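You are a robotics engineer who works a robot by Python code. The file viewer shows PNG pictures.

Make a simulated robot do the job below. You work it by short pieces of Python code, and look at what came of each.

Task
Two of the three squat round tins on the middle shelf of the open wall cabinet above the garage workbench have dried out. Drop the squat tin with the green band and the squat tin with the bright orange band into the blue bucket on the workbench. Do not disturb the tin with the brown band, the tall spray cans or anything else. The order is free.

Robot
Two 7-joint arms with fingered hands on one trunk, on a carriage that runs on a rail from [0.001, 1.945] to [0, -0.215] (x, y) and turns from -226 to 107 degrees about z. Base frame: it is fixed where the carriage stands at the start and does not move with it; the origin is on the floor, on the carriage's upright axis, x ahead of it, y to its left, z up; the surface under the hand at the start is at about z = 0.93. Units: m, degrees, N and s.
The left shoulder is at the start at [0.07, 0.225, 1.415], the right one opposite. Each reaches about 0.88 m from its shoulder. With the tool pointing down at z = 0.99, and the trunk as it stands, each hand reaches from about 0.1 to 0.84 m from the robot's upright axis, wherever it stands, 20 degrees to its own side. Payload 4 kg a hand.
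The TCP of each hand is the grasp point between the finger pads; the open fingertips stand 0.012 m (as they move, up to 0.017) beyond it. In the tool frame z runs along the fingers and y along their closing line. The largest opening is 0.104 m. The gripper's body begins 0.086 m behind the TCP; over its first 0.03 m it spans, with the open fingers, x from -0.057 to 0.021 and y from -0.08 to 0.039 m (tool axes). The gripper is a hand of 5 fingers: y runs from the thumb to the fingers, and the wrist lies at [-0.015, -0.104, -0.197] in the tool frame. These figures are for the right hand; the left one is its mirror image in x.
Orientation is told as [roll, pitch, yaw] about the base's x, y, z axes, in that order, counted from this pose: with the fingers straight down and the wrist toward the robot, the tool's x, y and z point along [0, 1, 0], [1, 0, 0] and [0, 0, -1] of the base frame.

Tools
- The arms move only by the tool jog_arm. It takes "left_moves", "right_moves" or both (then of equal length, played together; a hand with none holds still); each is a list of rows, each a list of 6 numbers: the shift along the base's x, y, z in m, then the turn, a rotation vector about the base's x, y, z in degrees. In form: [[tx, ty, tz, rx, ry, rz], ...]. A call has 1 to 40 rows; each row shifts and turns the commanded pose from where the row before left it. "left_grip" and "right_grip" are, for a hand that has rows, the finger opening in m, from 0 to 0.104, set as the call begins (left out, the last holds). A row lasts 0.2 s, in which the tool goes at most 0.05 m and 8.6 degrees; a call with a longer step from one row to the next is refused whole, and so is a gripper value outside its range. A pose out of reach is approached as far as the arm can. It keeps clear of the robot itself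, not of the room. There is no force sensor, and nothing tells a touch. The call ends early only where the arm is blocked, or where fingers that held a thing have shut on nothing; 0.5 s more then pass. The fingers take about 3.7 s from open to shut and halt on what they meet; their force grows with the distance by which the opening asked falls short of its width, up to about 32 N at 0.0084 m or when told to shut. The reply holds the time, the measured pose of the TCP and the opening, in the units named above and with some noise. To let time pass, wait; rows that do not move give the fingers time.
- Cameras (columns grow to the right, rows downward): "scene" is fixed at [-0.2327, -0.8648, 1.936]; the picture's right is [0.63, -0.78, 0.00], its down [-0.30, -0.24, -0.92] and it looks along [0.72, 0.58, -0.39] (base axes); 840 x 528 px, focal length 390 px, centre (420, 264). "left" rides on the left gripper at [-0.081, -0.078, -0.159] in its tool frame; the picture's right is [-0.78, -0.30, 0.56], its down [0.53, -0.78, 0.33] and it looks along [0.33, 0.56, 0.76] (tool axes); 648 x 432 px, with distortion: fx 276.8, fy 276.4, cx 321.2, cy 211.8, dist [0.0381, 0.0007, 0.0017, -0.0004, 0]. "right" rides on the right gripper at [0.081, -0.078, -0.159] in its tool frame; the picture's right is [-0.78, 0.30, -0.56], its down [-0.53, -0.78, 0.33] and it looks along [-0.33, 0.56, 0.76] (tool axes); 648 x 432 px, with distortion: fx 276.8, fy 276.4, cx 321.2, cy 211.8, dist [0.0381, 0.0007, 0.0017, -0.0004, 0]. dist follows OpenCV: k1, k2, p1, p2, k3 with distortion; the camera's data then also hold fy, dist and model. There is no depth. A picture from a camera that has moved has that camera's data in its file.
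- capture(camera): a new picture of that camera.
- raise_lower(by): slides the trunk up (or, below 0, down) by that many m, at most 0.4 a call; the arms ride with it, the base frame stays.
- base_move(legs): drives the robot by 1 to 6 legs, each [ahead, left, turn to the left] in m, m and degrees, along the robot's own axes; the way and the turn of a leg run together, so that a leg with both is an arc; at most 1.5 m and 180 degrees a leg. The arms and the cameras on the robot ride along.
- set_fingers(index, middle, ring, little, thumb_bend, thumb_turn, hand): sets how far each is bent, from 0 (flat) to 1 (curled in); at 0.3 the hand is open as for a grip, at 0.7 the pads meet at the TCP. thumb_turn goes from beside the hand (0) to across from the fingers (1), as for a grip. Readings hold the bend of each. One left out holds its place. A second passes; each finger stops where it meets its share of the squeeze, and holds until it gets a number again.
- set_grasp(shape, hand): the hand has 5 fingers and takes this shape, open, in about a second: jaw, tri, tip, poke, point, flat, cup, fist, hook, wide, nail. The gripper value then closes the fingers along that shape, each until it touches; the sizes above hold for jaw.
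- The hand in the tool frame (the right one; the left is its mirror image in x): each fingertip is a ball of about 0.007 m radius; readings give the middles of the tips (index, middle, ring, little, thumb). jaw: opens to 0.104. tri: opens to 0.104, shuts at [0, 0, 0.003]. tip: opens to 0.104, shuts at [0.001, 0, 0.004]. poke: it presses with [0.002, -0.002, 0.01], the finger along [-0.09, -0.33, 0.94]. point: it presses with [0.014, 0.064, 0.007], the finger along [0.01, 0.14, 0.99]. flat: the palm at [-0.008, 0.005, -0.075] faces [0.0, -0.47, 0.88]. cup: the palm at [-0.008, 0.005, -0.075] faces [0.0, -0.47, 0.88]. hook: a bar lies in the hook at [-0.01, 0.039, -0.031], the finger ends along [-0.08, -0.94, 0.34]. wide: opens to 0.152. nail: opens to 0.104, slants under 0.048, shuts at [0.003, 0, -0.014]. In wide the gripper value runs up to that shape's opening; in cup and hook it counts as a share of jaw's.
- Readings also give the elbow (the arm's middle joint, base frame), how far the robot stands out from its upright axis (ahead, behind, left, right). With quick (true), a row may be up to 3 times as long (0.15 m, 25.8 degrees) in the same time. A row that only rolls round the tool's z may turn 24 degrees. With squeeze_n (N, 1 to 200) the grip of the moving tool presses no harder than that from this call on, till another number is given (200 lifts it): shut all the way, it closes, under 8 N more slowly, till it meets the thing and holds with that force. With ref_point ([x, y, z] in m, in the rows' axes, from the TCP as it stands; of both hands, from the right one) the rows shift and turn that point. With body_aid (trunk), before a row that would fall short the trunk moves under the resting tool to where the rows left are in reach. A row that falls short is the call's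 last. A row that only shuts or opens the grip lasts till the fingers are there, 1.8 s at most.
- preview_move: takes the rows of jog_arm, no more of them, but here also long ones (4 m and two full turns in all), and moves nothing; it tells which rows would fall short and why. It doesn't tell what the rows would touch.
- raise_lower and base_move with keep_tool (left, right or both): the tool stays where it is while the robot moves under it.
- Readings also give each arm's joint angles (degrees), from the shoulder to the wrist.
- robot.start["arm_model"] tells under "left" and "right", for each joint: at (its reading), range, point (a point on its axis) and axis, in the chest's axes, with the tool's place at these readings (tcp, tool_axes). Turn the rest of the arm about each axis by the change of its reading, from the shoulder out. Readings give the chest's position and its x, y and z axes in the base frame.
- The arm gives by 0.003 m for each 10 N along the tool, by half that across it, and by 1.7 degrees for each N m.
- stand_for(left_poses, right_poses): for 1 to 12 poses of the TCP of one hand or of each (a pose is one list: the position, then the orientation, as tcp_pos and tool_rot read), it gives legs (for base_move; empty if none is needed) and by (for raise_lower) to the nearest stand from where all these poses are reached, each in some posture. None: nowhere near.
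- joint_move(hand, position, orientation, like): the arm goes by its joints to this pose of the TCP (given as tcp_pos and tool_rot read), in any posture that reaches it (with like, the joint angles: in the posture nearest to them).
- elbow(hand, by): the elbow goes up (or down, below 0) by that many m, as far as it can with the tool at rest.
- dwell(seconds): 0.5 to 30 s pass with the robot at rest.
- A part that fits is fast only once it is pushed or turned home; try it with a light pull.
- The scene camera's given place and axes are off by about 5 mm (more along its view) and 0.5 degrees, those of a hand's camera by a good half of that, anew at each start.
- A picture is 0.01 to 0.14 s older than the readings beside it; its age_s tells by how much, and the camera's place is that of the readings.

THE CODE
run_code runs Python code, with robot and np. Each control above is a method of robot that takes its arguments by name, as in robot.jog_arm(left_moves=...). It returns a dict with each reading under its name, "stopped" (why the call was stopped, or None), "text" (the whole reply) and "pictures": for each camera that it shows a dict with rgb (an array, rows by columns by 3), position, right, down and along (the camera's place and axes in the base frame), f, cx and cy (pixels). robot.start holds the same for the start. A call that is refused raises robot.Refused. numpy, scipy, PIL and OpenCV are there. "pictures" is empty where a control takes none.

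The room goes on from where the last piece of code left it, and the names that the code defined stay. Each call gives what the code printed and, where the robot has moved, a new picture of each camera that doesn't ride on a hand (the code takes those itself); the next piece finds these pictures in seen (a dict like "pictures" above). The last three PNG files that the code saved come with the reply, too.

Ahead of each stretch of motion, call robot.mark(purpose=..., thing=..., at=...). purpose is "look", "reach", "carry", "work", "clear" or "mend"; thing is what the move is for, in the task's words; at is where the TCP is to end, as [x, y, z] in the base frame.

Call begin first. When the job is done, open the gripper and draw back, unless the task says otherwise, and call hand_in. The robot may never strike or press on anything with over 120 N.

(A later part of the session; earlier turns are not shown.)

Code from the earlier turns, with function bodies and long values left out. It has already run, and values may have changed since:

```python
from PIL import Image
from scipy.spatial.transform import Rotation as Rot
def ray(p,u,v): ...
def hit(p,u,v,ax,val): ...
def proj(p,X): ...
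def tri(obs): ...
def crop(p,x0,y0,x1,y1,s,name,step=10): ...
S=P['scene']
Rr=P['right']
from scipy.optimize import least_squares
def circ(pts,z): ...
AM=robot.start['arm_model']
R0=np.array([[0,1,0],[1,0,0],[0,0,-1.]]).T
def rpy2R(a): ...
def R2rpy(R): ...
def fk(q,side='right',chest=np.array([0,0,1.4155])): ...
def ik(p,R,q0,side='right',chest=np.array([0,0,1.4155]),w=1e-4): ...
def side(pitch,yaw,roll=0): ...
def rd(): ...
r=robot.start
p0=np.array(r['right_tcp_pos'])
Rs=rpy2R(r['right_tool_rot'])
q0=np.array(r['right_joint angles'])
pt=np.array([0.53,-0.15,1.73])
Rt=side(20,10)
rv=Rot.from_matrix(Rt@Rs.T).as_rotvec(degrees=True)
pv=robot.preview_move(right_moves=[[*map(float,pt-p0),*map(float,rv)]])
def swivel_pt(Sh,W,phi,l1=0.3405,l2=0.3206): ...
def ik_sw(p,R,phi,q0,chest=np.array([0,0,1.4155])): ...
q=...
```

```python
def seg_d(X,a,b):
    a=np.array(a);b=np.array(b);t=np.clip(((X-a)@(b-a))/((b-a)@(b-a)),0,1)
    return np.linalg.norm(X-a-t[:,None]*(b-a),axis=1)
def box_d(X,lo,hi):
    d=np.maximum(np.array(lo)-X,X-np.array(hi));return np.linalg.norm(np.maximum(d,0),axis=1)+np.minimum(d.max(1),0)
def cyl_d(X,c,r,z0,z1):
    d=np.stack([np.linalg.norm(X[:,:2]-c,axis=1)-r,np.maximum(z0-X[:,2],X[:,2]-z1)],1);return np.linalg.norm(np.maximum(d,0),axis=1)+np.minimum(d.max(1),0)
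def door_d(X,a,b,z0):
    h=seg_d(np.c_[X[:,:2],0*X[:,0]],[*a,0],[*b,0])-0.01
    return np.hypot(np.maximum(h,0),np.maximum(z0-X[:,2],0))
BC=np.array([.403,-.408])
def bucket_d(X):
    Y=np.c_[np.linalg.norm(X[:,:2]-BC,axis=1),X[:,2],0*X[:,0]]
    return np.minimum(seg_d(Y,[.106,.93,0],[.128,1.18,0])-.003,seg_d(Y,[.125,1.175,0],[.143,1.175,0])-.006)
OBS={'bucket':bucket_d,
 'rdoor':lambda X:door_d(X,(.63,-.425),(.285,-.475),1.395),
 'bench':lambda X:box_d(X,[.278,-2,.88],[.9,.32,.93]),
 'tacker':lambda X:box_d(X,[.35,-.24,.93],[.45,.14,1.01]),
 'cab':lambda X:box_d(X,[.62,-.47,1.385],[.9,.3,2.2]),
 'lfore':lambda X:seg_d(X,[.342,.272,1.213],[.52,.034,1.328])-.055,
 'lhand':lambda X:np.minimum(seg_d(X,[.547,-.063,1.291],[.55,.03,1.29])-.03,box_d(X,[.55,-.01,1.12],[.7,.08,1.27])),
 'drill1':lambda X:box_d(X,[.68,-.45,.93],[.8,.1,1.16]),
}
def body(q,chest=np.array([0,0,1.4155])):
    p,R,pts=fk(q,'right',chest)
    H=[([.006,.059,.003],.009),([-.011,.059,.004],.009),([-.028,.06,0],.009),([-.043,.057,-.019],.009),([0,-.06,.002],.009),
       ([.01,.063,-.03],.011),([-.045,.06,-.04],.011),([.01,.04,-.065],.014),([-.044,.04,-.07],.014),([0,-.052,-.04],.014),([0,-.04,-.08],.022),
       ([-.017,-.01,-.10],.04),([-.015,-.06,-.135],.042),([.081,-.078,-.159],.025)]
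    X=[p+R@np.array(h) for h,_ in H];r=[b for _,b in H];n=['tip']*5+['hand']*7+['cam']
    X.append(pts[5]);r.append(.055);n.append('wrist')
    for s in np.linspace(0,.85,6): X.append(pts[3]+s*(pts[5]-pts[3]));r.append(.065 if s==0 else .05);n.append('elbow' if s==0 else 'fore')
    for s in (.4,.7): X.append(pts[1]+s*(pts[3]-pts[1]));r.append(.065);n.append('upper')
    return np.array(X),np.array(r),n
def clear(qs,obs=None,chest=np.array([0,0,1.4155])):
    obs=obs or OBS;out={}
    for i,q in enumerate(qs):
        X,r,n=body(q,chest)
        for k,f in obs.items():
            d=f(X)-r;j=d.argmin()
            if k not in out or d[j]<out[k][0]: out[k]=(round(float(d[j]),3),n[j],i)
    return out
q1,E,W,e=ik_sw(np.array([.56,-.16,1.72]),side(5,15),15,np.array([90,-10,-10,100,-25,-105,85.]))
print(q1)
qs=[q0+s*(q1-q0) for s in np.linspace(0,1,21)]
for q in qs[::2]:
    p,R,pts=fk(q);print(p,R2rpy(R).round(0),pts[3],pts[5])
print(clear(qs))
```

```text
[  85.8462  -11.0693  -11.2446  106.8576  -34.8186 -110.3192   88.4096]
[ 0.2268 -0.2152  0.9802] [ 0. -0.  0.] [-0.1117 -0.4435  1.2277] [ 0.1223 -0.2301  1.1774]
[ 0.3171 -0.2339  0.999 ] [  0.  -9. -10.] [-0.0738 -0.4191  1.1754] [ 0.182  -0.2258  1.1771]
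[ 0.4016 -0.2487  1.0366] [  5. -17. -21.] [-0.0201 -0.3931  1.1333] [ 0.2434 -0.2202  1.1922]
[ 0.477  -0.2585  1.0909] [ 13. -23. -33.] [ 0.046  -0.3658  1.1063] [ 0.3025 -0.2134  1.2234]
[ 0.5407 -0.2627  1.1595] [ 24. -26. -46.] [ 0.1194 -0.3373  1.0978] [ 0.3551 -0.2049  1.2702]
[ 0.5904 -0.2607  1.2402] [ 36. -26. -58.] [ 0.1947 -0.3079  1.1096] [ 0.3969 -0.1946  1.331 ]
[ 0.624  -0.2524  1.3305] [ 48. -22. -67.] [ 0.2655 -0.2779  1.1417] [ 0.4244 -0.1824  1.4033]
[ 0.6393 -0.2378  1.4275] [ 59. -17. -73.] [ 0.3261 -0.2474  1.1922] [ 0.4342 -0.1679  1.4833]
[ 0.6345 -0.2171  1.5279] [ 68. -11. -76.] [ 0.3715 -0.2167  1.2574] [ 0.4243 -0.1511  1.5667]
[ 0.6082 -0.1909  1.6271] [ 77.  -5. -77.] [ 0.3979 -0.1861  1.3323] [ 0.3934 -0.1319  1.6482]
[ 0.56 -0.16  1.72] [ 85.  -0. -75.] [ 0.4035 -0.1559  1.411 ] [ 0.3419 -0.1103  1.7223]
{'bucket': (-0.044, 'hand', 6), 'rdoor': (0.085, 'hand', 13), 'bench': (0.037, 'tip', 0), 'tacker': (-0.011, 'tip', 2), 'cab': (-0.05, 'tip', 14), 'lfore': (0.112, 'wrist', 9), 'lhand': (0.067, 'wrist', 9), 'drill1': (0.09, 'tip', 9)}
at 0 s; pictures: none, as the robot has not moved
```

```python
from scipy.interpolate import PchipInterpolator, CubicSpline
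from scipy.spatial.transform import RotationSpline
def path(wps,dl=0.04,da=7.0,ease=True):
    Ps=np.array([w[0] for w in wps],float);Rs_=Rot.from_matrix([w[1] for w in wps])
    rv=(Rs_*Rs_[0].inv()).as_rotvec(degrees=True)
    d=np.maximum(np.linalg.norm(np.diff(Ps,axis=0),axis=1)/dl,np.degrees((Rs_[1:]*Rs_[:-1].inv()).magnitude())/da)
    t=np.r_[0,np.cumsum(d)]
    f=PchipInterpolator(t,np.c_[Ps,rv])
    tt=np.linspace(0,t[-1],600);Y=f(tt);RR=Rot.from_rotvec(Y[:,3:],degrees=True)
    c=np.r_[0,np.cumsum(np.maximum(np.linalg.norm(np.diff(Y[:,:3],axis=0),axis=1)/dl,np.degrees((RR[1:]*RR[:-1].inv()).magnitude())/da))]
    n=int(np.ceil(c[-1]+(1.3 if ease else 0)));w=np.ones(n)
    if ease and n>=4: w[0]=.6;w[-1]=.4;w[-2]=.75
    s=np.r_[0,np.cumsum(w)]/w.sum()*c[-1]
    Y=f(np.interp(s,c,tt))
    return [(y[:3],Rot.from_rotvec(y[3:],degrees=True).as_matrix()@wps[0][1]) for y in Y]
def rows(ps):
    return [[*map(float,b[0]-a[0]),*map(float,Rot.from_matrix(b[1]@a[1].T).as_rotvec(degrees=True))] for a,b in zip(ps[:-1],ps[1:])]
def sim(ps,q,chest=np.array([0,0,1.4155]),show=True):
    qs=[]
    for i,(p,R) in enumerate(ps):
        q,e=ik(p,R,q,'right',chest,w=3e-3);qs.append(q)
        if show and (i%2==0 or i==len(ps)-1):print(i,p.round(3),q.round(0),round(e,4),fk(q,'right',chest)[2][3].round(3))
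    return qs
Rt=side(5,15);rv=Rot.from_matrix(Rt@Rs.T).as_rotvec()
sl=lambda s:Rot.from_rotvec(s*rv).as_matrix()@Rs
wps=[(p0,Rs),([.33,-.185,1.04],sl(.15)),([.44,-.175,1.15],sl(.38)),([.52,-.195,1.29],sl(.62)),([.555,-.195,1.46],sl(.85)),([.56,-.16,1.72],Rt)]
ps=path(wps)
qs=sim(ps,q0);print(clear(qs))
print(robot.preview_move(right_moves=rows(ps))['text'])
```

```text
0 [ 0.227 -0.216  0.98 ] [-48.  41. -19. 144. -19. -59.  52.] 0.0 [-0.112 -0.443  1.228]
2 [ 0.28  -0.197  1.007] [-38.  37. -20. 144. -14. -62.  52.] 0.0039 [-0.086 -0.424  1.188]
4 [ 0.342 -0.183  1.049] [-28.  32. -18. 144.  -8. -66.  54.] 0.0072 [-0.048 -0.401  1.149]
6 [ 0.399 -0.177  1.102] [-18.  27. -15. 144.  -4. -70.  58.] 0.0082 [-0.004 -0.375  1.119]
8 [ 0.448 -0.175  1.161] [ -8.  21. -13. 144.  -3. -74.  62.] 0.0071 [ 0.047 -0.344  1.097]
10 [ 0.491 -0.187  1.225] [  2.  16.  -9. 144.  -3. -79.  67.] 0.0021 [ 0.102 -0.318  1.089]
12 [ 0.522 -0.195  1.295] [ 13.  11.  -8. 143.  -6. -85.  71.] 0.0 [ 0.165 -0.286  1.094]
14 [ 0.542 -0.195  1.37 ] [ 25.   4.  -9. 142. -14. -91.  76.] 0.0 [ 0.231 -0.247  1.116]
16 [ 0.554 -0.195  1.446] [ 38.  -1. -10. 138. -21. -97.  80.] 0.0 [ 0.295 -0.215  1.16 ]
18 [ 0.557 -0.192  1.523] [  52.   -5.  -11.  133.  -27. -104.   81.] 0.0 [ 0.349 -0.191  1.223]
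20 [ 0.559 -0.183  1.6  ] [  65.   -8.  -11.  125.  -33. -107.   83.] 0.0 [ 0.383 -0.171  1.293]
22 [ 0.56  -0.169  1.676] [  78.  -11.  -11.  114.  -36. -109.   86.] 0.0 [ 0.4   -0.155  1.367]
24 [ 0.56 -0.16  1.72] [  86.  -13.  -10.  107.  -36. -109.   87.] 0.0 [ 0.402 -0.147  1.409]
{'bucket': (-0.006, 'hand', 7), 'rdoor': (0.14, 'hand', 15), 'bench': (0.037, 'tip', 0), 'tacker': (0.001, 'tip', 2), 'cab': (0.028, 'tip', 16), 'lfore': (0.107, 'fore', 22), 'lhand': (0.062, 'tip', 13), 'drill1': (0.151, 'tip', 10)}
right hand would fall short: row 1, 2, 3, 4, 5, 6, 7, 8, 9, 10, 11, 12, 13, 14, 15, 16, 17, 18, 19, 20, 21, 22, 23, 24 (row 1: joint 4 at its end (1 is at the shoulder); short by 0.012 m and 1.0 degrees; another posture of the arm reaches the last pose; with body_aid the robot looks for a place from which the rows are in reach)
right fingertips at the last pose, as now bent (base frame): [[0.578, -0.215, 1.726], [0.578, -0.216, 1.709], [0.573, -0.217, 1.692], [0.553, -0.22, 1.679], [0.547, -0.102, 1.72]]
at 0 s; pictures: scene
```

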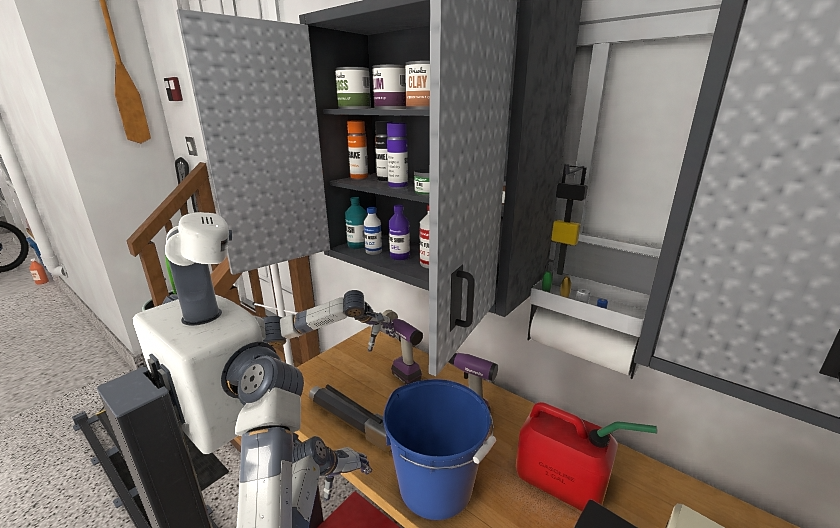

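```python
a=hit(Rr,342.5,141.5,2,.93);print('tacker corner',a,hit(Rr,381,102,0,a[0]),hit(Rr,275,90,2,.93))
print('lever end',tri([(Rr,357,52),(S,381,420)]))
print('lever far',hit(S,327,385,0,.43),'tail',hit(S,312,394,0,.41))
print('spout',hit(S,393,391,2,1.18))
from PIL import ImageDraw
def overlay(p,curves,name,s=2):
    im=Image.fromarray(p['rgb']).resize((p['rgb'].shape[1]*s,p['rgb'].shape[0]*s),Image.LANCZOS);d=ImageDraw.Draw(im)
    for C in curves:
        C=np.atleast_2d(C);ok=(C-p['position'])@p['along']>0.02
        if ok.sum()==0: continue
        for u,v in (proj(p,C[ok])+.5)*s:
            if abs(u)<5000 and abs(v)<5000:d.ellipse([u-1,v-1,u+1,v+1],fill='red')
    im.save(name)
th=np.linspace(0,2*np.pi,90)
ring=lambda c,r,z:np.c_[c[0]+r*np.cos(th),c[1]+r*np.sin(th),z+0*th]
overlay(Rr,[ring(BC,.109+(z-.93)/.25*.021,z) for z in (.93,1.0,1.05,1.1,1.15)],'a.png')
```

```text
tacker corner [ 0.4056 -0.2212  0.93  ] [ 0.4056 -0.2161  0.9986] [ 0.3998 -0.127   0.93  ]
lever end (array([ 0.4294, -0.1735,  1.0003]), [array([-0.8,  6.3]), array([-0.3, -1.8])])
lever far [0.43   0.0948 0.99  ] tail [0.41   0.1667 0.9232]
spout [ 0.3969 -0.2624  1.18  ]
at 0 s; pictures: a.png
```

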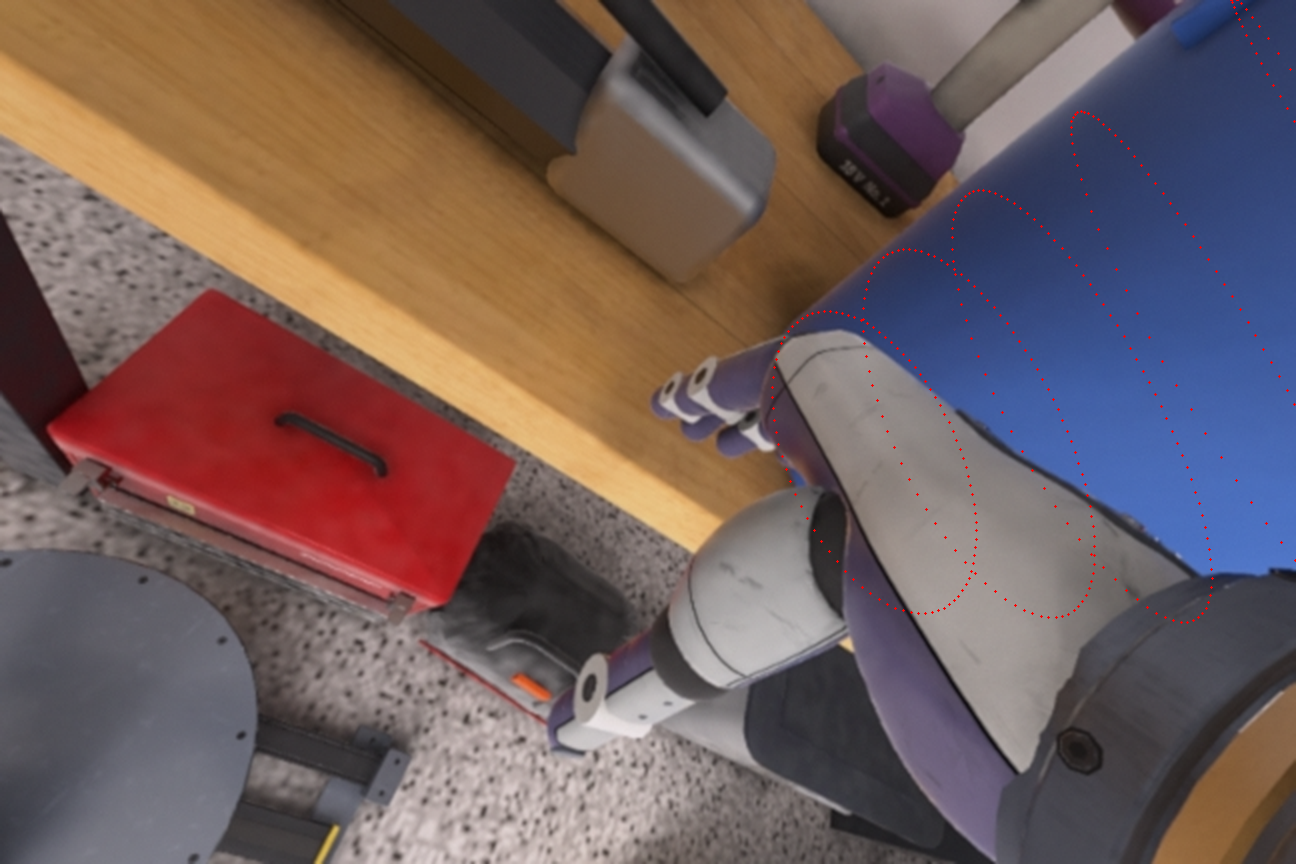

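```python
import time
def bucket_d(X):
    Y=np.c_[np.linalg.norm(X[:,:2]-BC,axis=1),X[:,2],0*X[:,0]]
    return np.minimum(seg_d(Y,[.108,.93,0],[.132,1.18,0])-.005,seg_d(Y,[.128,1.175,0],[.146,1.175,0])-.007)
OBS['bucket']=bucket_d
OBS['tacker']=lambda X:box_d(X,[.395,-.23,.93],[.46,.15,1.015])
def rodr(a,t):
    K=np.array([[0,-a[2],a[1]],[a[2],0,-a[0]],[-a[1],a[0],0]])
    return np.eye(3)+np.sin(t)[:,None,None]*K+(1-np.cos(t))[:,None,None]*(K@K)
def fkN(Q,chest=np.array([0,0,1.4155])):
    m=AM['right'];N=len(Q);R=np.tile(np.eye(3),(N,1,1));t=np.zeros((N,3));pts=[]
    for i in range(7):
        a=np.array(m['axis'][i]);a=a/np.linalg.norm(a);p=np.array(m['point'][i])
        pts.append(R@p+t+chest);Ri=rodr(a,np.radians(Q[:,i]-m['at'][i]))
        t=t+np.einsum('nij,nj->ni',R,p-Ri@p);R=R@Ri
    return R@np.array(m['tcp'])+t+chest,R@np.array(m['tool_axes']).T,np.stack(pts,1)
H=[([.006,.059,.003],.009),([-.011,.059,.004],.009),([-.028,.06,0],.009),([-.043,.057,-.019],.009),([0,-.06,.002],.009),
       ([.01,.063,-.03],.011),([-.045,.06,-.04],.011),([.01,.04,-.065],.014),([-.044,.04,-.07],.014),([0,-.052,-.04],.014),([0,-.04,-.08],.022),
       ([-.017,-.01,-.10],.04),([-.015,-.06,-.135],.042),([.081,-.078,-.159],.025)]
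HP=np.array([h for h,_ in H]);RAD=np.array([b for _,b in H]+[.055,.065]+[.05]*5+[.065]*2)
def bodyN(Q):
    p,R,pts=fkN(Q)
    X=[p[:,None]+np.einsum('nij,kj->nki',R,HP),pts[:,5:6]]
    X+=[pts[:,3:4]+s*(pts[:,5:6]-pts[:,3:4]) for s in np.linspace(0,.85,6)]+[pts[:,1:2]+s*(pts[:,3:4]-pts[:,1:2]) for s in (.4,.7)]
    return np.concatenate(X,1),p,R,pts
def optpath(qa,qb,marg=.04,N=31,obs=None,q4max=139):
    obs=obs or OBS
    s=np.linspace(0,1,N);B=np.stack([np.sin(k*np.pi*s) for k in (1,2,3)],1)
    mk=lambda a:qa+s[:,None]*(qb-qa)+B@a.reshape(3,7)
    def f(a):
        Q=mk(a);X,p,R,pts=bodyN(Q);res=[np.diff(p,axis=0).ravel(),.12*np.diff(R,axis=0).ravel(),.15*np.radians(np.diff(Q,axis=0)).ravel()]
        for k,g in obs.items(): res.append(4*np.maximum(marg-(g(X.reshape(-1,3)).reshape(N,-1)-RAD).min(1),0))
        res+= [.02*np.maximum(Q[:,3]-np.maximum(q4max,qa[3]-25*s),0),.02*np.maximum(-108-Q[:,5],0),.02*np.maximum(-14-Q[:,1],0)]
        return np.concatenate(res)
    return mk(least_squares(f,np.zeros(21),max_nfev=60).x)
t0=time.time()
pre=(np.array([.56,-.165,1.72]),side(3,15))
q1,E,W,e=ik_sw(*pre,12,np.array([90,-10,-10,100,-25,-105,85.]));print(q1)
Q=optpath(q0,q1);print(time.time()-t0)
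p,R,pts=fkN(Q)
wps=[(p0,Rs)]+[(p[i],R[i]) for i in range(3,30,3)]+[pre]
ps=path(wps);qs=sim(ps,q0);print(clear(qs))
print(robot.preview_move(right_moves=rows(ps))['text'])
```

```text
[  84.2978  -12.3486   -9.7063  108.2693  -36.3158 -107.5509   87.6213]
0.903170108795166
0 [ 0.227 -0.216  0.98 ] [-48.  41. -19. 144. -19. -59.  52.] 0.0 [-0.112 -0.443  1.228]
2 [ 0.264 -0.197  0.996] [-45.  31. -24. 142. -34. -58.  53.] 0.0 [-0.126 -0.392  1.193]
4 [ 0.311 -0.173  1.031] [-41.  20. -28. 141. -51. -57.  57.] 0.0 [-0.127 -0.33   1.158]
6 [ 0.36  -0.153  1.085] [-34.   9. -32. 139. -64. -57.  61.] 0.0 [-0.105 -0.27   1.127]
8 [ 0.408 -0.143  1.147] [-25.   0. -34. 138. -71. -59.  63.] 0.0 [-0.061 -0.215  1.101]
10 [ 0.452 -0.143  1.213] [-15.  -9. -33. 138. -70. -62.  61.] 0.0 [-0.001 -0.162  1.088]
12 [ 0.486 -0.146  1.285] [ -3. -18. -30. 139. -66. -66.  57.] 0.0 [ 0.069 -0.112  1.094]
14 [ 0.506 -0.15   1.362] [ 11. -23. -27. 139. -63. -73.  56.] 0.0 [ 0.145 -0.084  1.115]
16 [ 0.515 -0.152  1.44 ] [ 28. -23. -25. 138. -61. -83.  59.] 0.0 [ 0.229 -0.084  1.149]
18 [ 0.523 -0.155  1.519] [ 44. -23. -21. 133. -59. -91.  64.] 0.0 [ 0.298 -0.086  1.205]
20 [ 0.536 -0.158  1.598] [ 60. -23. -15. 126. -55. -97.  70.] 0.0 [ 0.348 -0.087  1.276]
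22 [ 0.552 -0.162  1.675] [ 74. -23.  -7. 115. -50. -99.  76.] 0.0 [ 0.376 -0.09   1.351]
24 [ 0.56  -0.165  1.72 ] [  83.  -23.   -2.  108.  -46. -100.   79.] 0.0 [ 0.383 -0.092  1.398]
{'bucket': (0.039, 'hand', 7), 'rdoor': (0.18, 'hand', 24), 'bench': (0.037, 'tip', 0), 'tacker': (0.036, 'tip', 4), 'cab': (0.032, 'tip', 24), 'lfore': (0.071, 'fore', 22), 'lhand': (0.041, 'tip', 13), 'drill1': (0.205, 'tip', 10)}
every row is in reach
right fingertips at the last pose, as now bent (base frame): [[0.578, -0.22, 1.726], [0.578, -0.22, 1.709], [0.574, -0.222, 1.692], [0.554, -0.225, 1.678], [0.547, -0.107, 1.72]]
at 0 s; pictures: scene
```

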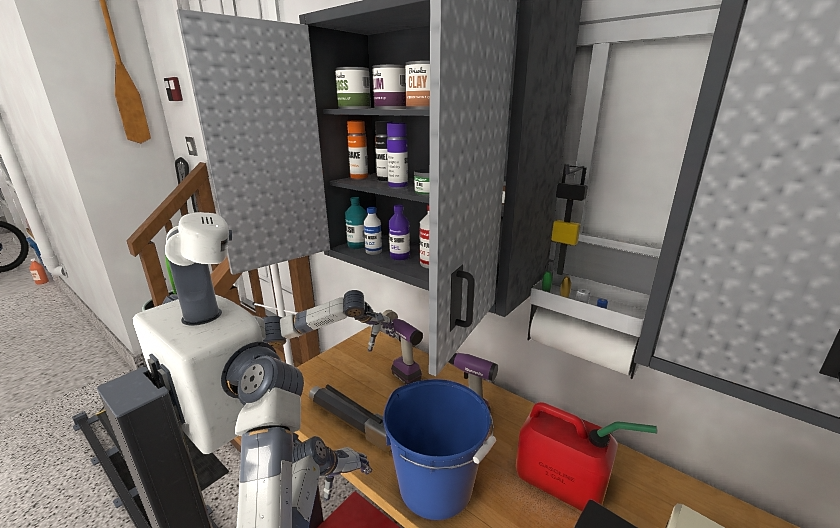

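```python
def swivel(q,chest=np.array([0,0,1.4155])):
    _,_,pts=fk(q,'right',chest);Sh,E,W=pts[1],pts[3],pts[5];n=(W-Sh)/np.linalg.norm(W-Sh)
    u=np.array([0,0,-1.]);u=u-n*(u@n);u/=np.linalg.norm(u);v=np.cross(u,n)
    return np.degrees(np.arctan2((E-Sh)@v,(E-Sh)@u))
print(swivel(q0),[round(swivel(q)) for q in Q[::3]])
for i in range(4,25,2):
    o=[]
    for phi in (-20,0,20,35,50,65):
        q,E,W,e=ik_sw(*ps[i],phi,qs[i]);c=clear([q]);k=min(c,key=lambda k:c[k][0]);o.append((phi,k,c[k][0],c[k][1],round(q[5])))
    print(i,o)
```

```text
50.180051897792055 [50, 0, -10, -6, 1, 7, 11, 14, 16, 16, 12]
Traceback (most recent call last):
  File "code11", line 10, in <module>
    q,E,W,e=ik_sw(*ps[i],phi,qs[i]);c=clear([q]);k=min(c,key=lambda k:c[k][0]);o.append((phi,k,c[k][0],c[k][1],round(q[5])))
                                      ~~~~~^^^^^
  File "code7", line 41, in clear
    if k not in out or d[j]<out[k][0]: out[k]=(round(float(d[j]),3),n[j],i)
                                                                    ~^^^
IndexError: list index out of range
at 0 s; pictures: none, as the robot has not moved
```

```python
NAMES=['tip']*5+['hand']*8+['cam','wrist','elbow']+['fore']*5+['upper']*2
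def body(q,chest=np.array([0,0,1.4155])):
    X=bodyN(np.array([q]))[0][0]+(chest-[0,0,1.4155]);return X,RAD,NAMES
for i in range(4,25,2):
    o=[]
    for phi in (-20,0,20,35,50,65):
        q,E,W,e=ik_sw(*ps[i],phi,qs[i]);c=clear([q]);k=min(c,key=lambda k:c[k][0]);o.append((phi,k,c[k][0],c[k][1],round(q[5])))
    print(i,o)
```

```text
4 [(-20, 'tacker', 0.036, 'tip', -51), (0, 'tacker', 0.036, 'tip', -66), (20, 'tacker', 0.036, 'tip', -81), (35, 'tacker', 0.036, 'tip', -92), (50, 'tacker', 0.036, 'tip', -102), (65, 'bucket', -0.009, 'elbow', -110)]
6 [(-20, 'bucket', 0.044, 'hand', -57), (0, 'bucket', 0.044, 'hand', -74), (20, 'bucket', 0.044, 'hand', -91), (35, 'bucket', 0.044, 'hand', -102), (50, 'bucket', -0.007, 'elbow', -113), (65, 'bucket', -0.036, 'elbow', -123)]
8 [(-20, 'bucket', 0.043, 'tip', -58), (0, 'bucket', 0.043, 'tip', -76), (20, 'bucket', 0.043, 'tip', -94), (35, 'bucket', 0.043, 'tip', -106), (50, 'bucket', -0.032, 'elbow', -118), (65, 'bucket', -0.036, 'elbow', -128)]
10 [(-20, 'bucket', 0.075, 'tip', -60), (0, 'bucket', 0.075, 'tip', -78), (20, 'bucket', 0.075, 'tip', -95), (35, 'bucket', 0.022, 'elbow', -108), (50, 'bucket', -0.055, 'elbow', -119), (65, 'bucket', -0.02, 'elbow', -128)]
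12 [(-20, 'lhand', 0.063, 'tip', -64), (0, 'lhand', 0.063, 'tip', -81), (20, 'lhand', 0.063, 'tip', -98), (35, 'bucket', -0.01, 'elbow', -110), (50, 'bucket', -0.067, 'elbow', -120), (65, 'bucket', 0.01, 'elbow', -129)]
14 [(-20, 'lhand', 0.042, 'tip', -69), (0, 'lhand', 0.042, 'tip', -86), (20, 'bucket', 0.031, 'elbow', -102), (35, 'bucket', -0.047, 'elbow', -113), (50, 'bucket', -0.031, 'elbow', -122), (65, 'lhand', 0.042, 'tip', -130)]
16 [(-20, 'cab', 0.077, 'tip', -73), (0, 'cab', 0.077, 'tip', -89), (20, 'bucket', 0.01, 'elbow', -105), (35, 'bucket', -0.044, 'elbow', -116), (50, 'bucket', 0.009, 'elbow', -125), (65, 'rdoor', 0.053, 'elbow', -131)]
18 [(-20, 'cab', 0.072, 'tip', -76), (0, 'cab', 0.072, 'tip', -92), (20, 'bucket', 0.028, 'elbow', -108), (35, 'bucket', 0.01, 'elbow', -118), (50, 'bucket', 0.056, 'elbow', -125), (65, 'rdoor', 0.038, 'elbow', -130)]
20 [(-20, 'cab', 0.061, 'tip', -80), (0, 'cab', 0.061, 'tip', -95), (20, 'cab', 0.061, 'tip', -109), (35, 'cab', 0.061, 'tip', -118), (50, 'cab', 0.061, 'tip', -125), (65, 'rdoor', 0.038, 'elbow', -128)]
22 [(-20, 'cab', 0.044, 'tip', -84), (0, 'cab', 0.044, 'tip', -98), (20, 'cab', 0.044, 'tip', -110), (35, 'cab', 0.044, 'tip', -117), (50, 'cab', 0.044, 'tip', -121), (65, 'rdoor', 0.037, 'elbow', -122)]
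24 [(-20, 'cab', 0.032, 'tip', -88), (0, 'cab', 0.032, 'tip', -101), (20, 'cab', 0.032, 'tip', -111), (35, 'cab', 0.032, 'tip', -116), (50, 'cab', 0.032, 'tip', -118), (65, 'cab', 0.032, 'tip', -117)]
at 0 s; pictures: none, as the robot has not moved
```

```python
def rep(r):
    q=np.array(r['right_joint angles']);ch=np.array(r['chest position'])
    print('stopped',r['stopped'],'t',r['time'],'tcp',r['right_tcp_pos'],r['right_tool_rot'],'gap',r['right_finger_gap'],'q',q,'elbow',r['right_elbow'],'sw',round(swivel(q,ch)),'chest',ch,'left',r['left_tcp_pos'])
    return q
robot.mark(purpose='reach',thing='squat tin with the green band',at=[.56,-.165,1.72])
RW=rows(ps)
r=robot.jog_arm(right_moves=RW[:4]);q=rep(r);print(r['text'])
```

```text
stopped None t 1.5 tcp [0.3106, -0.1743, 1.0306] [0.7, -21.9, -11.9] gap 0.1037 q [-41.   19.5 -27.8 140.9 -50.3 -56.3  56.6] elbow [-0.1268, -0.329, 1.1581] sw -13 chest [-0.0001  0.0004  1.4151] left [0.6255, 0.0183, 1.131]
time: 1.5
left_tcp_pos: [0.6255, 0.0183, 1.131]
left_tool_rot: [-0.1, 0.0, 0.0]
left_finger_gap: 0.1037
left_shape: jaw
left_bend: [0.3, 0.3, 0.3, 0.3, 0.3, 0.97]
left_fingertips: [[-0.0054, 0.0582, 0.0033], [0.0112, 0.0594, 0.0041], [0.0279, 0.0598, 0.0007], [0.0431, 0.0573, -0.019], [-0.0001, -0.0593, 0.0029]]
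left_joint angles: [50.9, 10.5, -50.4, 89.6, 17.4, -90.6, 49.2]
left_elbow: [0.3405, 0.2719, 1.2128]
right_tcp_pos: [0.3106, -0.1743, 1.0306]
right_tool_rot: [0.7, -21.9, -11.9]
right_finger_gap: 0.1037
right_shape: jaw
right_bend: [0.3, 0.3, 0.3, 0.3, 0.3, 0.97]
right_fingertips: [[0.0058, 0.0578, 0.0031], [-0.0109, 0.0587, 0.0039], [-0.0272, 0.0589, -0.0002], [-0.0428, 0.0574, -0.019], [0.0001, -0.0592, 0.0021]]
right_joint angles: [-41.0, 19.5, -27.8, 140.9, -50.3, -56.3, 56.6]
right_elbow: [-0.1268, -0.329, 1.1581]
right joints allow a turn about the tool's z of: [40.0, -320.0]
trunk travel left (down, up): [-0.91, 0.03]
robot x, y, heading: [-0.001, 0.0019, 0.2]
stands out: [0.701, 0.228, 2.165, 0.435]
chest position: [-0.0001, 0.0004, 1.4151]
chest axes: [[1.0, 0.0, 0.0001], [0.0, 1.0, 0.0004], [-0.0001, -0.0004, 1.0]]
at 2 s; pictures: scene
```

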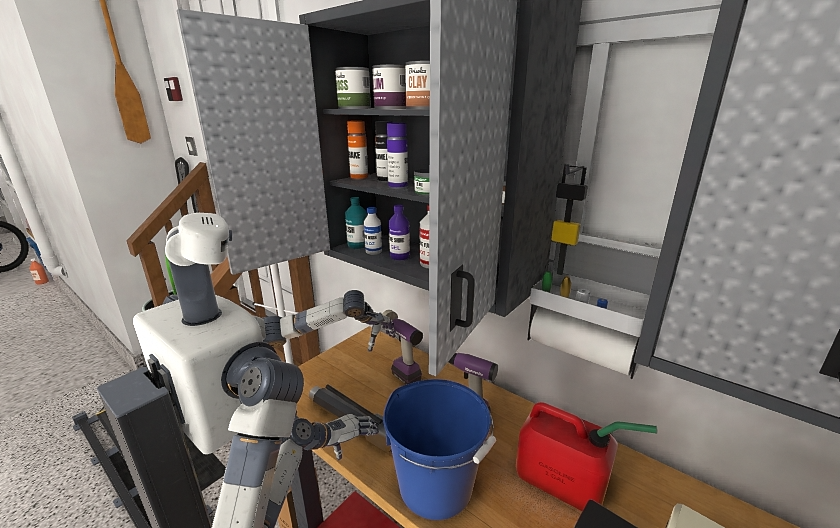

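```python
print(robot.preview_move(right_moves=RW[4:])['text'])
r=robot.jog_arm(right_moves=RW[4:]);q=rep(r)
def snap(c='right',name=None):
    p=robot.capture(camera=c)['pictures'][c]
    im=Image.fromarray(p['rgb']); im.resize((im.width*2,im.height*2),Image.LANCZOS).save(name or f'{c}.png');return p
A1=snap()
```

```text
every row is in reach
right fingertips at the last pose, as now bent (base frame): [[0.578, -0.22, 1.726], [0.578, -0.22, 1.709], [0.574, -0.222, 1.692], [0.554, -0.225, 1.678], [0.547, -0.107, 1.72]]
stopped None t 6.0 tcp [0.5616, -0.1617, 1.7201] [86.6, -0.2, -75.0] gap 0.1037 q [  87.5   -0.9  -19.1  107.9  -23.8 -114.    99.4] elbow [0.41, -0.215, 1.4197] sw 28 chest [-0.0001  0.0009  1.4156] left [0.6251, 0.0185, 1.131]
at 6 s; pictures: scene, right.png
```

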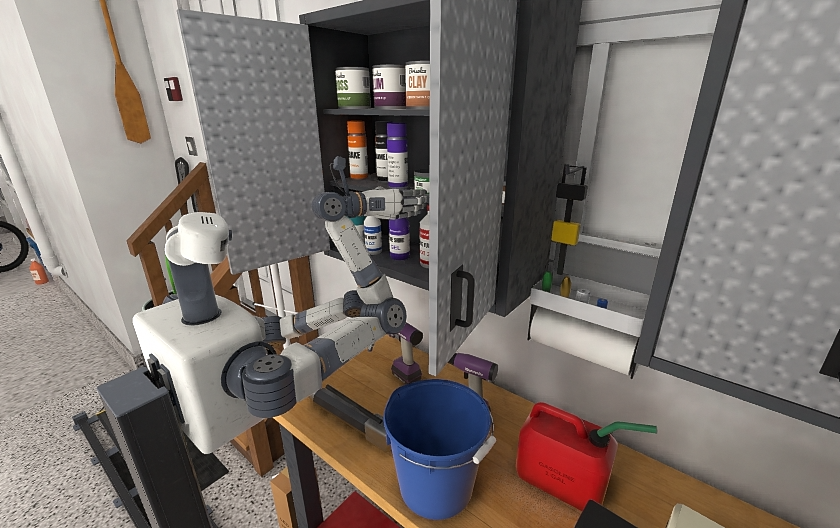

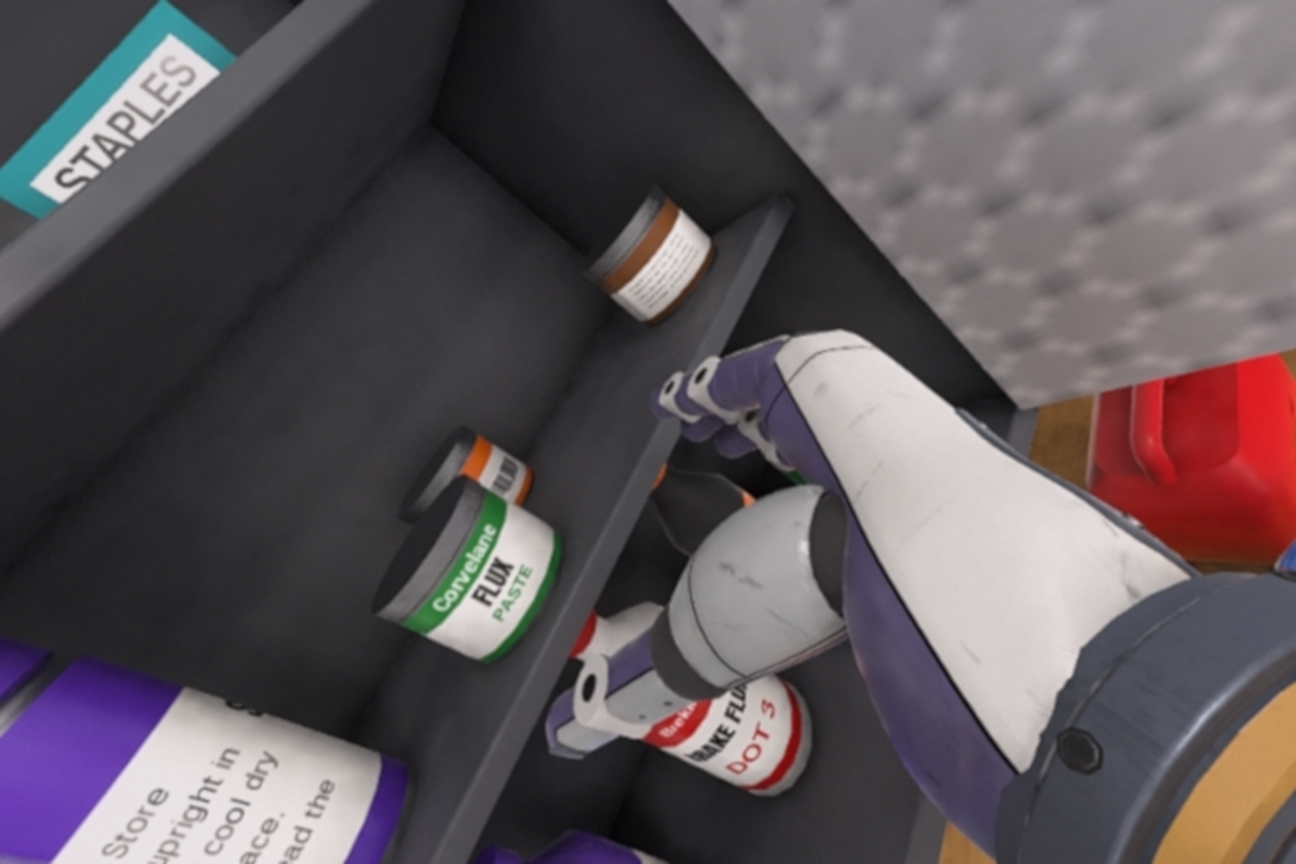

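```python
crop(A1,170,200,310,345,8,'a.png')
crop(A1,280,80,410,180,8,'b.png')
crop(S,380,115,440,205,12,'c.png',5)
```

```text
at 6 s; pictures: a.png, b.png, c.png
```

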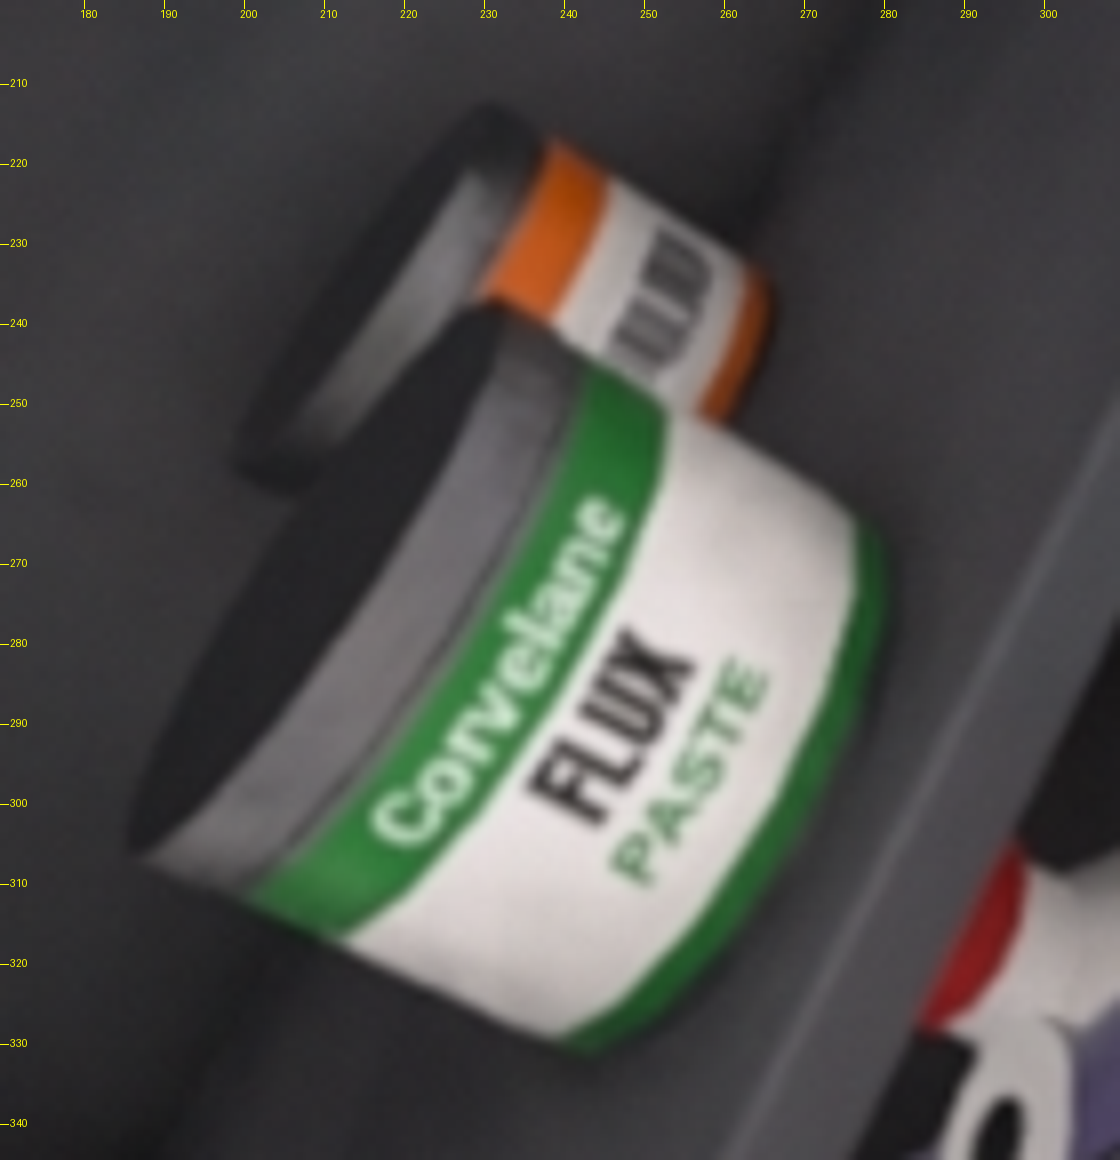

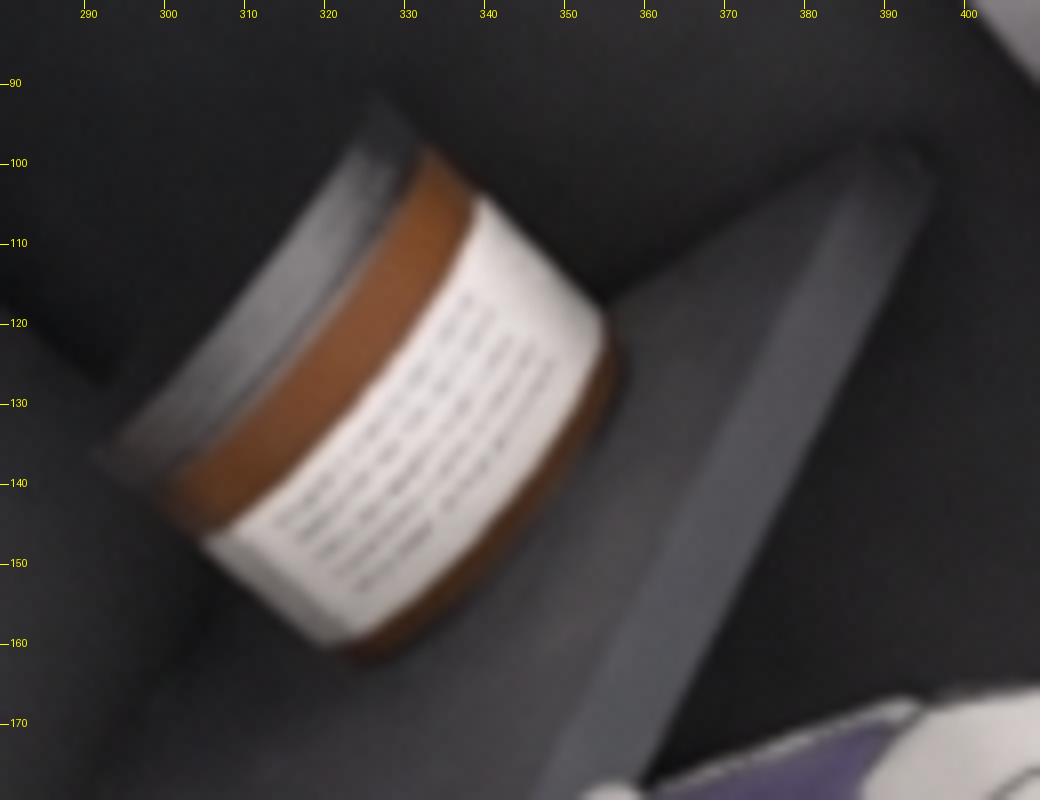

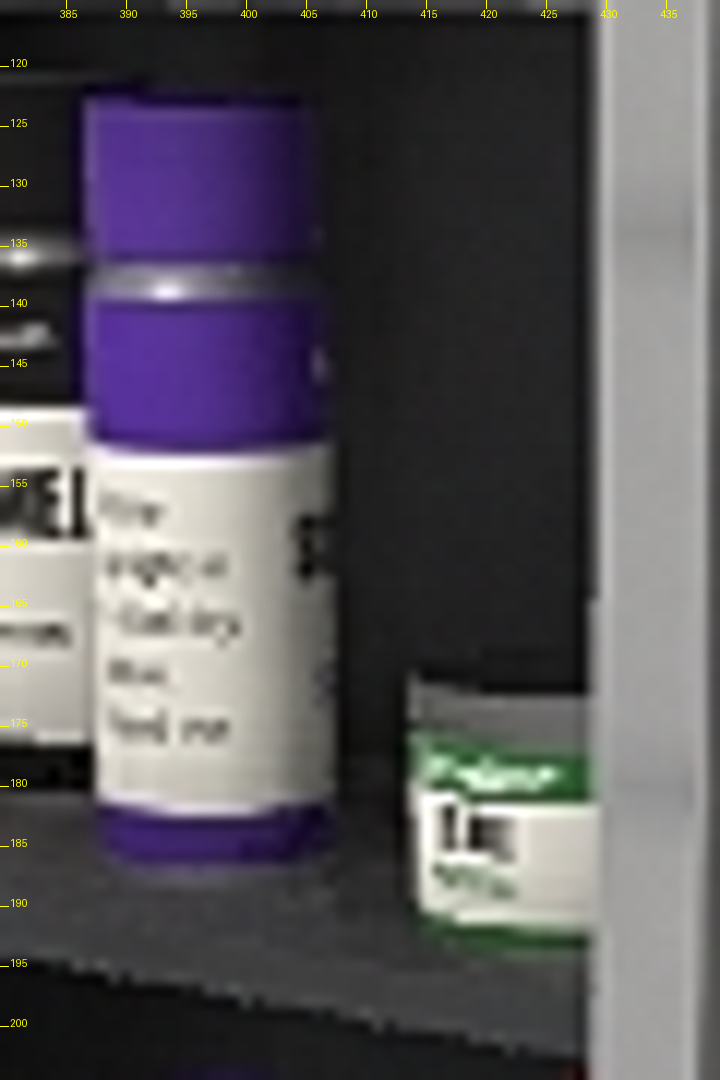

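```python
print('FLUX text',tri([(A1,245.8,290.3),(S,419,184)]))
print('Corvelane e',tri([(A1,245,263.5),(S,425,179)]))
thf=np.linspace(0,2*np.pi,1440)
def rd_(p,c,r,z,pts):
    U=proj(p,np.c_[c[0]+r*np.cos(thf),c[1]+r*np.sin(thf),z+0*thf])
    out=[]
    for x in pts:
        j=np.linalg.norm(U[:-1]-x,axis=1).argmin();t=U[j+1]-U[j];t/=np.linalg.norm(t);d=x-U[j];out.append(t[0]*d[1]-t[1]*d[0])
    return out
def sil(p,c,r,pts):
    out=[]
    for u,v in pts:
        o,d=ray(p,u,v);n=np.array([-d[1],d[0]]);n/=np.linalg.norm(n)
        out.append((abs((c-o[:2])@n)-r)/np.linalg.norm(c-o[:2])*p['f'])
    return out
gtop=[(186,306),(197,298.5),(208,285),(219,269),(228,253),(231.5,240),(226,239),(213,254),(198,274),(188,294)]
gbot=[(243,331.3),(253,326.5),(263,314),(272,298.5),(278,283),(280.2,272)]
gsil=[(212,317.5),(235,328),(256,251),(274,262.5)]
def f(a):
    c=a[:2]
    return np.r_[rd_(A1,c,a[2]+.0005,a[4],gtop),rd_(A1,c,a[2],a[3],gbot),sil(A1,c,a[2],gsil),sil(S,c,a[2],[(413.6,180),(414,189)]),rd_(S,c,a[2],a[3],[(425,194),(419,193.3)]),rd_(S,c,a[2],a[4],[(425,172.3),(419,172)])]
g=least_squares(f,[.72,-.12,.036,1.67,1.73],x_scale=.01);print('green',g.x,g.fun.round(1))
G=g.x;zs=G[3]
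otop=[(231,212),(222,219.5),(210,236),(199,255),(207,250),(217,237),(227,221.5)]
def f(a):
    c=a[:2]
    return np.r_[rd_(A1,c,a[2]+.0005,a[3],otop),rd_(A1,c,a[2],zs,[(266.5,238),(264,245),(260.5,251.5)]),sil(A1,c,a[2],[(246,221.3),(262,231.5),(202,260)])]
o=least_squares(f,[.82,-.19,.036,1.73],x_scale=.01);print('orange',o.x,o.fun.round(1));O=o.x
def f(a):
    c=a[:2]
    return np.r_[rd_(A1,c,a[2]+.0005,a[3],[(296,132),(308,119),(322,101)]),rd_(A1,c,a[2],zs,[(327,162.5),(340,152),(352,137),(357.5,126)]),sil(A1,c,a[2],[(340,104),(354,118.5),(305,148),(319,159.5)])]
b=least_squares(f,[.72,-.37,.036,1.73],x_scale=.01);print('brown',b.x,b.fun.round(1));Bn=b.x
def f(a):
    c=a[:2]
    return np.r_[sil(S,c,a[2],[(386.8,152),(387.7,180),(406.8,152),(407.6,180)]),sil(A1,c,a[2],[(92,343),(190,376)])]
pc=least_squares(f,[.73,0,.033],x_scale=.01);print('purple',pc.x,pc.fun.round(1));PC=pc.x
print('shelf edge',hit(A1,262,343,2,zs),hit(A1,308,252,2,zs),hit(A1,388,99,2,zs))
xe=hit(A1,308,252,2,zs)[0]
print('upper shelf under edge',hit(A1,0,165,0,xe),hit(A1,186,0,0,xe))
print('back wall',hit(A1,272,214,2,zs),hit(A1,195,333,2,zs))
print('door hinge bottom',tri([(A1,510,204),(S,494,304)]),hit(A1,510,204,2,1.41),hit(A1,646,173,2,1.41))
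overlay(A1,[ring(G,G[2],G[3]),ring(G,G[2],G[4]),ring(O,O[2],zs),ring(O,O[2],O[3]),ring(Bn,Bn[2],zs),ring(PC,PC[2],zs)],'a.png')
```

```text
FLUX text (array([ 0.6877, -0.1249,  1.7054]), [array([5.9, 3.8]), array([ 0.6, -2.4])])
Corvelane e (array([ 0.6864, -0.148 ,  1.7225]), [array([5.3, 3.2]), array([ 0.4, -2.2])])
green [ 0.731  -0.1261  0.0436  1.6561  1.7484] [-1.8 -0.9 -0.7 -0.4 -0.2 -1.4  0.5  0.   1.   0.2 10.8  1.  -5.7 -7.
 -2.3  4.7 -1.8 -1.8  0.4 -0.2  1.   0.7 -1.8 -0.3  4.7  4.9]
orange [ 0.8802 -0.1795  0.0446  1.7466] [-0.3 -0.2 -0.6 -0.5 -0.3 -0.3 -0.3  3.1 -0.6 -2.3 -0.2 -0.2  0.4]
brown [ 0.7714 -0.4038  0.0452  1.7355] [ 1.4 -1.3 -0.   2.8 -3.8 -2.4  3.7 -0.1 -0.6 -0.2 -0.4]
purple [0.7371 0.0091 0.0327] [-0.   0.  -0.2  0.2 -0.1  0.1]
shelf edge [ 0.7137 -0.0842  1.6561] [ 0.7174 -0.2022  1.6561] [ 0.7183 -0.4954  1.6561]
upper shelf under edge [ 0.7174 -0.1254  1.9346] [ 0.7174 -0.3664  1.9337]
back wall [ 0.9772 -0.2889  1.6561] [ 1.0025 -0.0142  1.6561]
door hinge bottom (array([ 0.629 , -0.4335,  1.4164]), [array([-0.3, -0.2]), array([-0.2,  0.1])]) [ 0.6323 -0.438   1.41  ] [ 0.4906 -0.4644  1.41  ]
at 6 s; pictures: a.png
```

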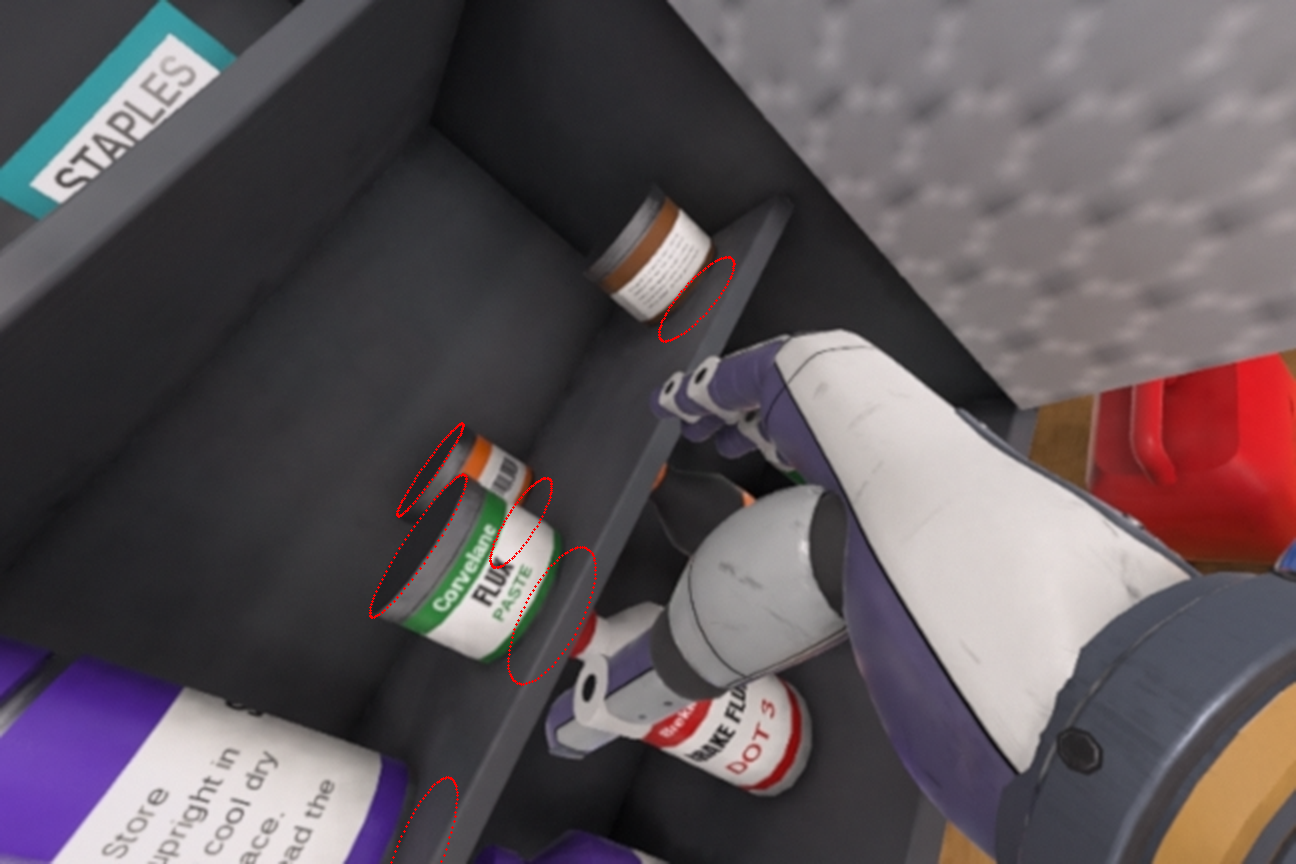

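```python
def cfit(p,pts,z,c,r):
    return [ (np.linalg.norm(hit(p,u,v,2,z)[:2]-c)-r)*400 for u,v in pts]
obot=[(266.5,238),(264,245),(260.5,251.5)];osil=[(246,221.3),(262,231.5),(202,260)]
bbot=[(327,162.5),(340,152),(352,137),(357.5,126)];bsil=[(340,104),(354,118.5),(305,148),(319,159.5)]
def fit1(p,top,bot,sl_,z,c0):
    a=least_squares(lambda a:np.r_[cfit(p,bot,z,a[:2],a[2]),sil(p,a[:2],a[2],sl_)],[*c0,.038],x_scale=.01).x
    h=least_squares(lambda h:cfit(p,top,h[0],a[:2],a[2]),[z+.06],x_scale=.01)
    return np.r_[a,h.x[0]]
for z in (1.67,1.675,1.68,1.685,1.69):
    g=fit1(A1,gtop,gbot,gsil,z,[.72,-.125]);o=fit1(A1,otop,obot,osil,z,[.84,-.17]);b=fit1(A1,[(296,132),(308,119),(322,101)],bbot,bsil,z,[.74,-.37])
    print(z,'g',g,'o',o,'b',b,'scene sil',np.round(sil(S,g[:2],g[2],[(413.6,180)]),1),'edge',hit(A1,308,252,2,z)[0].round(3),'side',hit(A1,388,99,2,z)[1].round(3),'back',hit(A1,272,214,2,z)[0].round(3))
S1=seen['scene']
_,_,pts=fk(q)
pm=np.array(r['right_tcp_pos']);Rm=rpy2R(r['right_tool_rot'])
ax=lambda i:None
im=Image.fromarray(S1['rgb']).crop((300,140,440,240)).resize((1400,1000),Image.BICUBIC);d=ImageDraw.Draw(im)
for X in [pts[5],A1['position']]+[pm+Rm@np.array(t) for t in r['right_fingertips']]:
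    u,v=(proj(S1,X)[0]-[300,140]+.5)*10;d.ellipse([u-4,v-4,u+4,v+4],fill='red')
im.save('a.png')
overlay(A1,[np.array([pm+Rm@np.array(t) for t in r['right_fingertips']])],'b.png')
```

```text
1.67 g [ 0.7631 -0.1271  0.0467  1.7433] o [ 0.8335 -0.1746  0.0407  1.7525] b [ 0.7345 -0.3773  0.0407  1.7425] scene sil [6.7] edge 0.688 side -0.462 back 0.924
1.675 g [ 0.7497 -0.1271  0.045   1.7457] o [ 0.8177 -0.1729  0.0392  1.7545] b [ 0.7222 -0.3684  0.0392  1.7449] scene sil [4.6] edge 0.677 side -0.45 back 0.905
1.68 g [ 0.7364 -0.1271  0.0433  1.7481] o [ 0.8667 -0.1777  0.0437  1.7482] b [ 0.7599 -0.3951  0.0433  1.7376] scene sil [2.4] edge 0.667 side -0.438 back 0.886
1.685 g [ 0.723  -0.1271  0.0416  1.7504] o [ 0.8483 -0.1757  0.042   1.7506] b [ 0.7456 -0.3848  0.0416  1.7505] scene sil [0.3] edge 0.656 side -0.426 back 0.867
1.69 g [ 0.7097 -0.1271  0.04    1.7528] o [ 0.8299 -0.1737  0.0403  1.7529] b [ 0.7314 -0.3745  0.0399  1.7528] scene sil [-2.] edge 0.645 side -0.414 back 0.848
at 6 s; pictures: a.png, b.png
```

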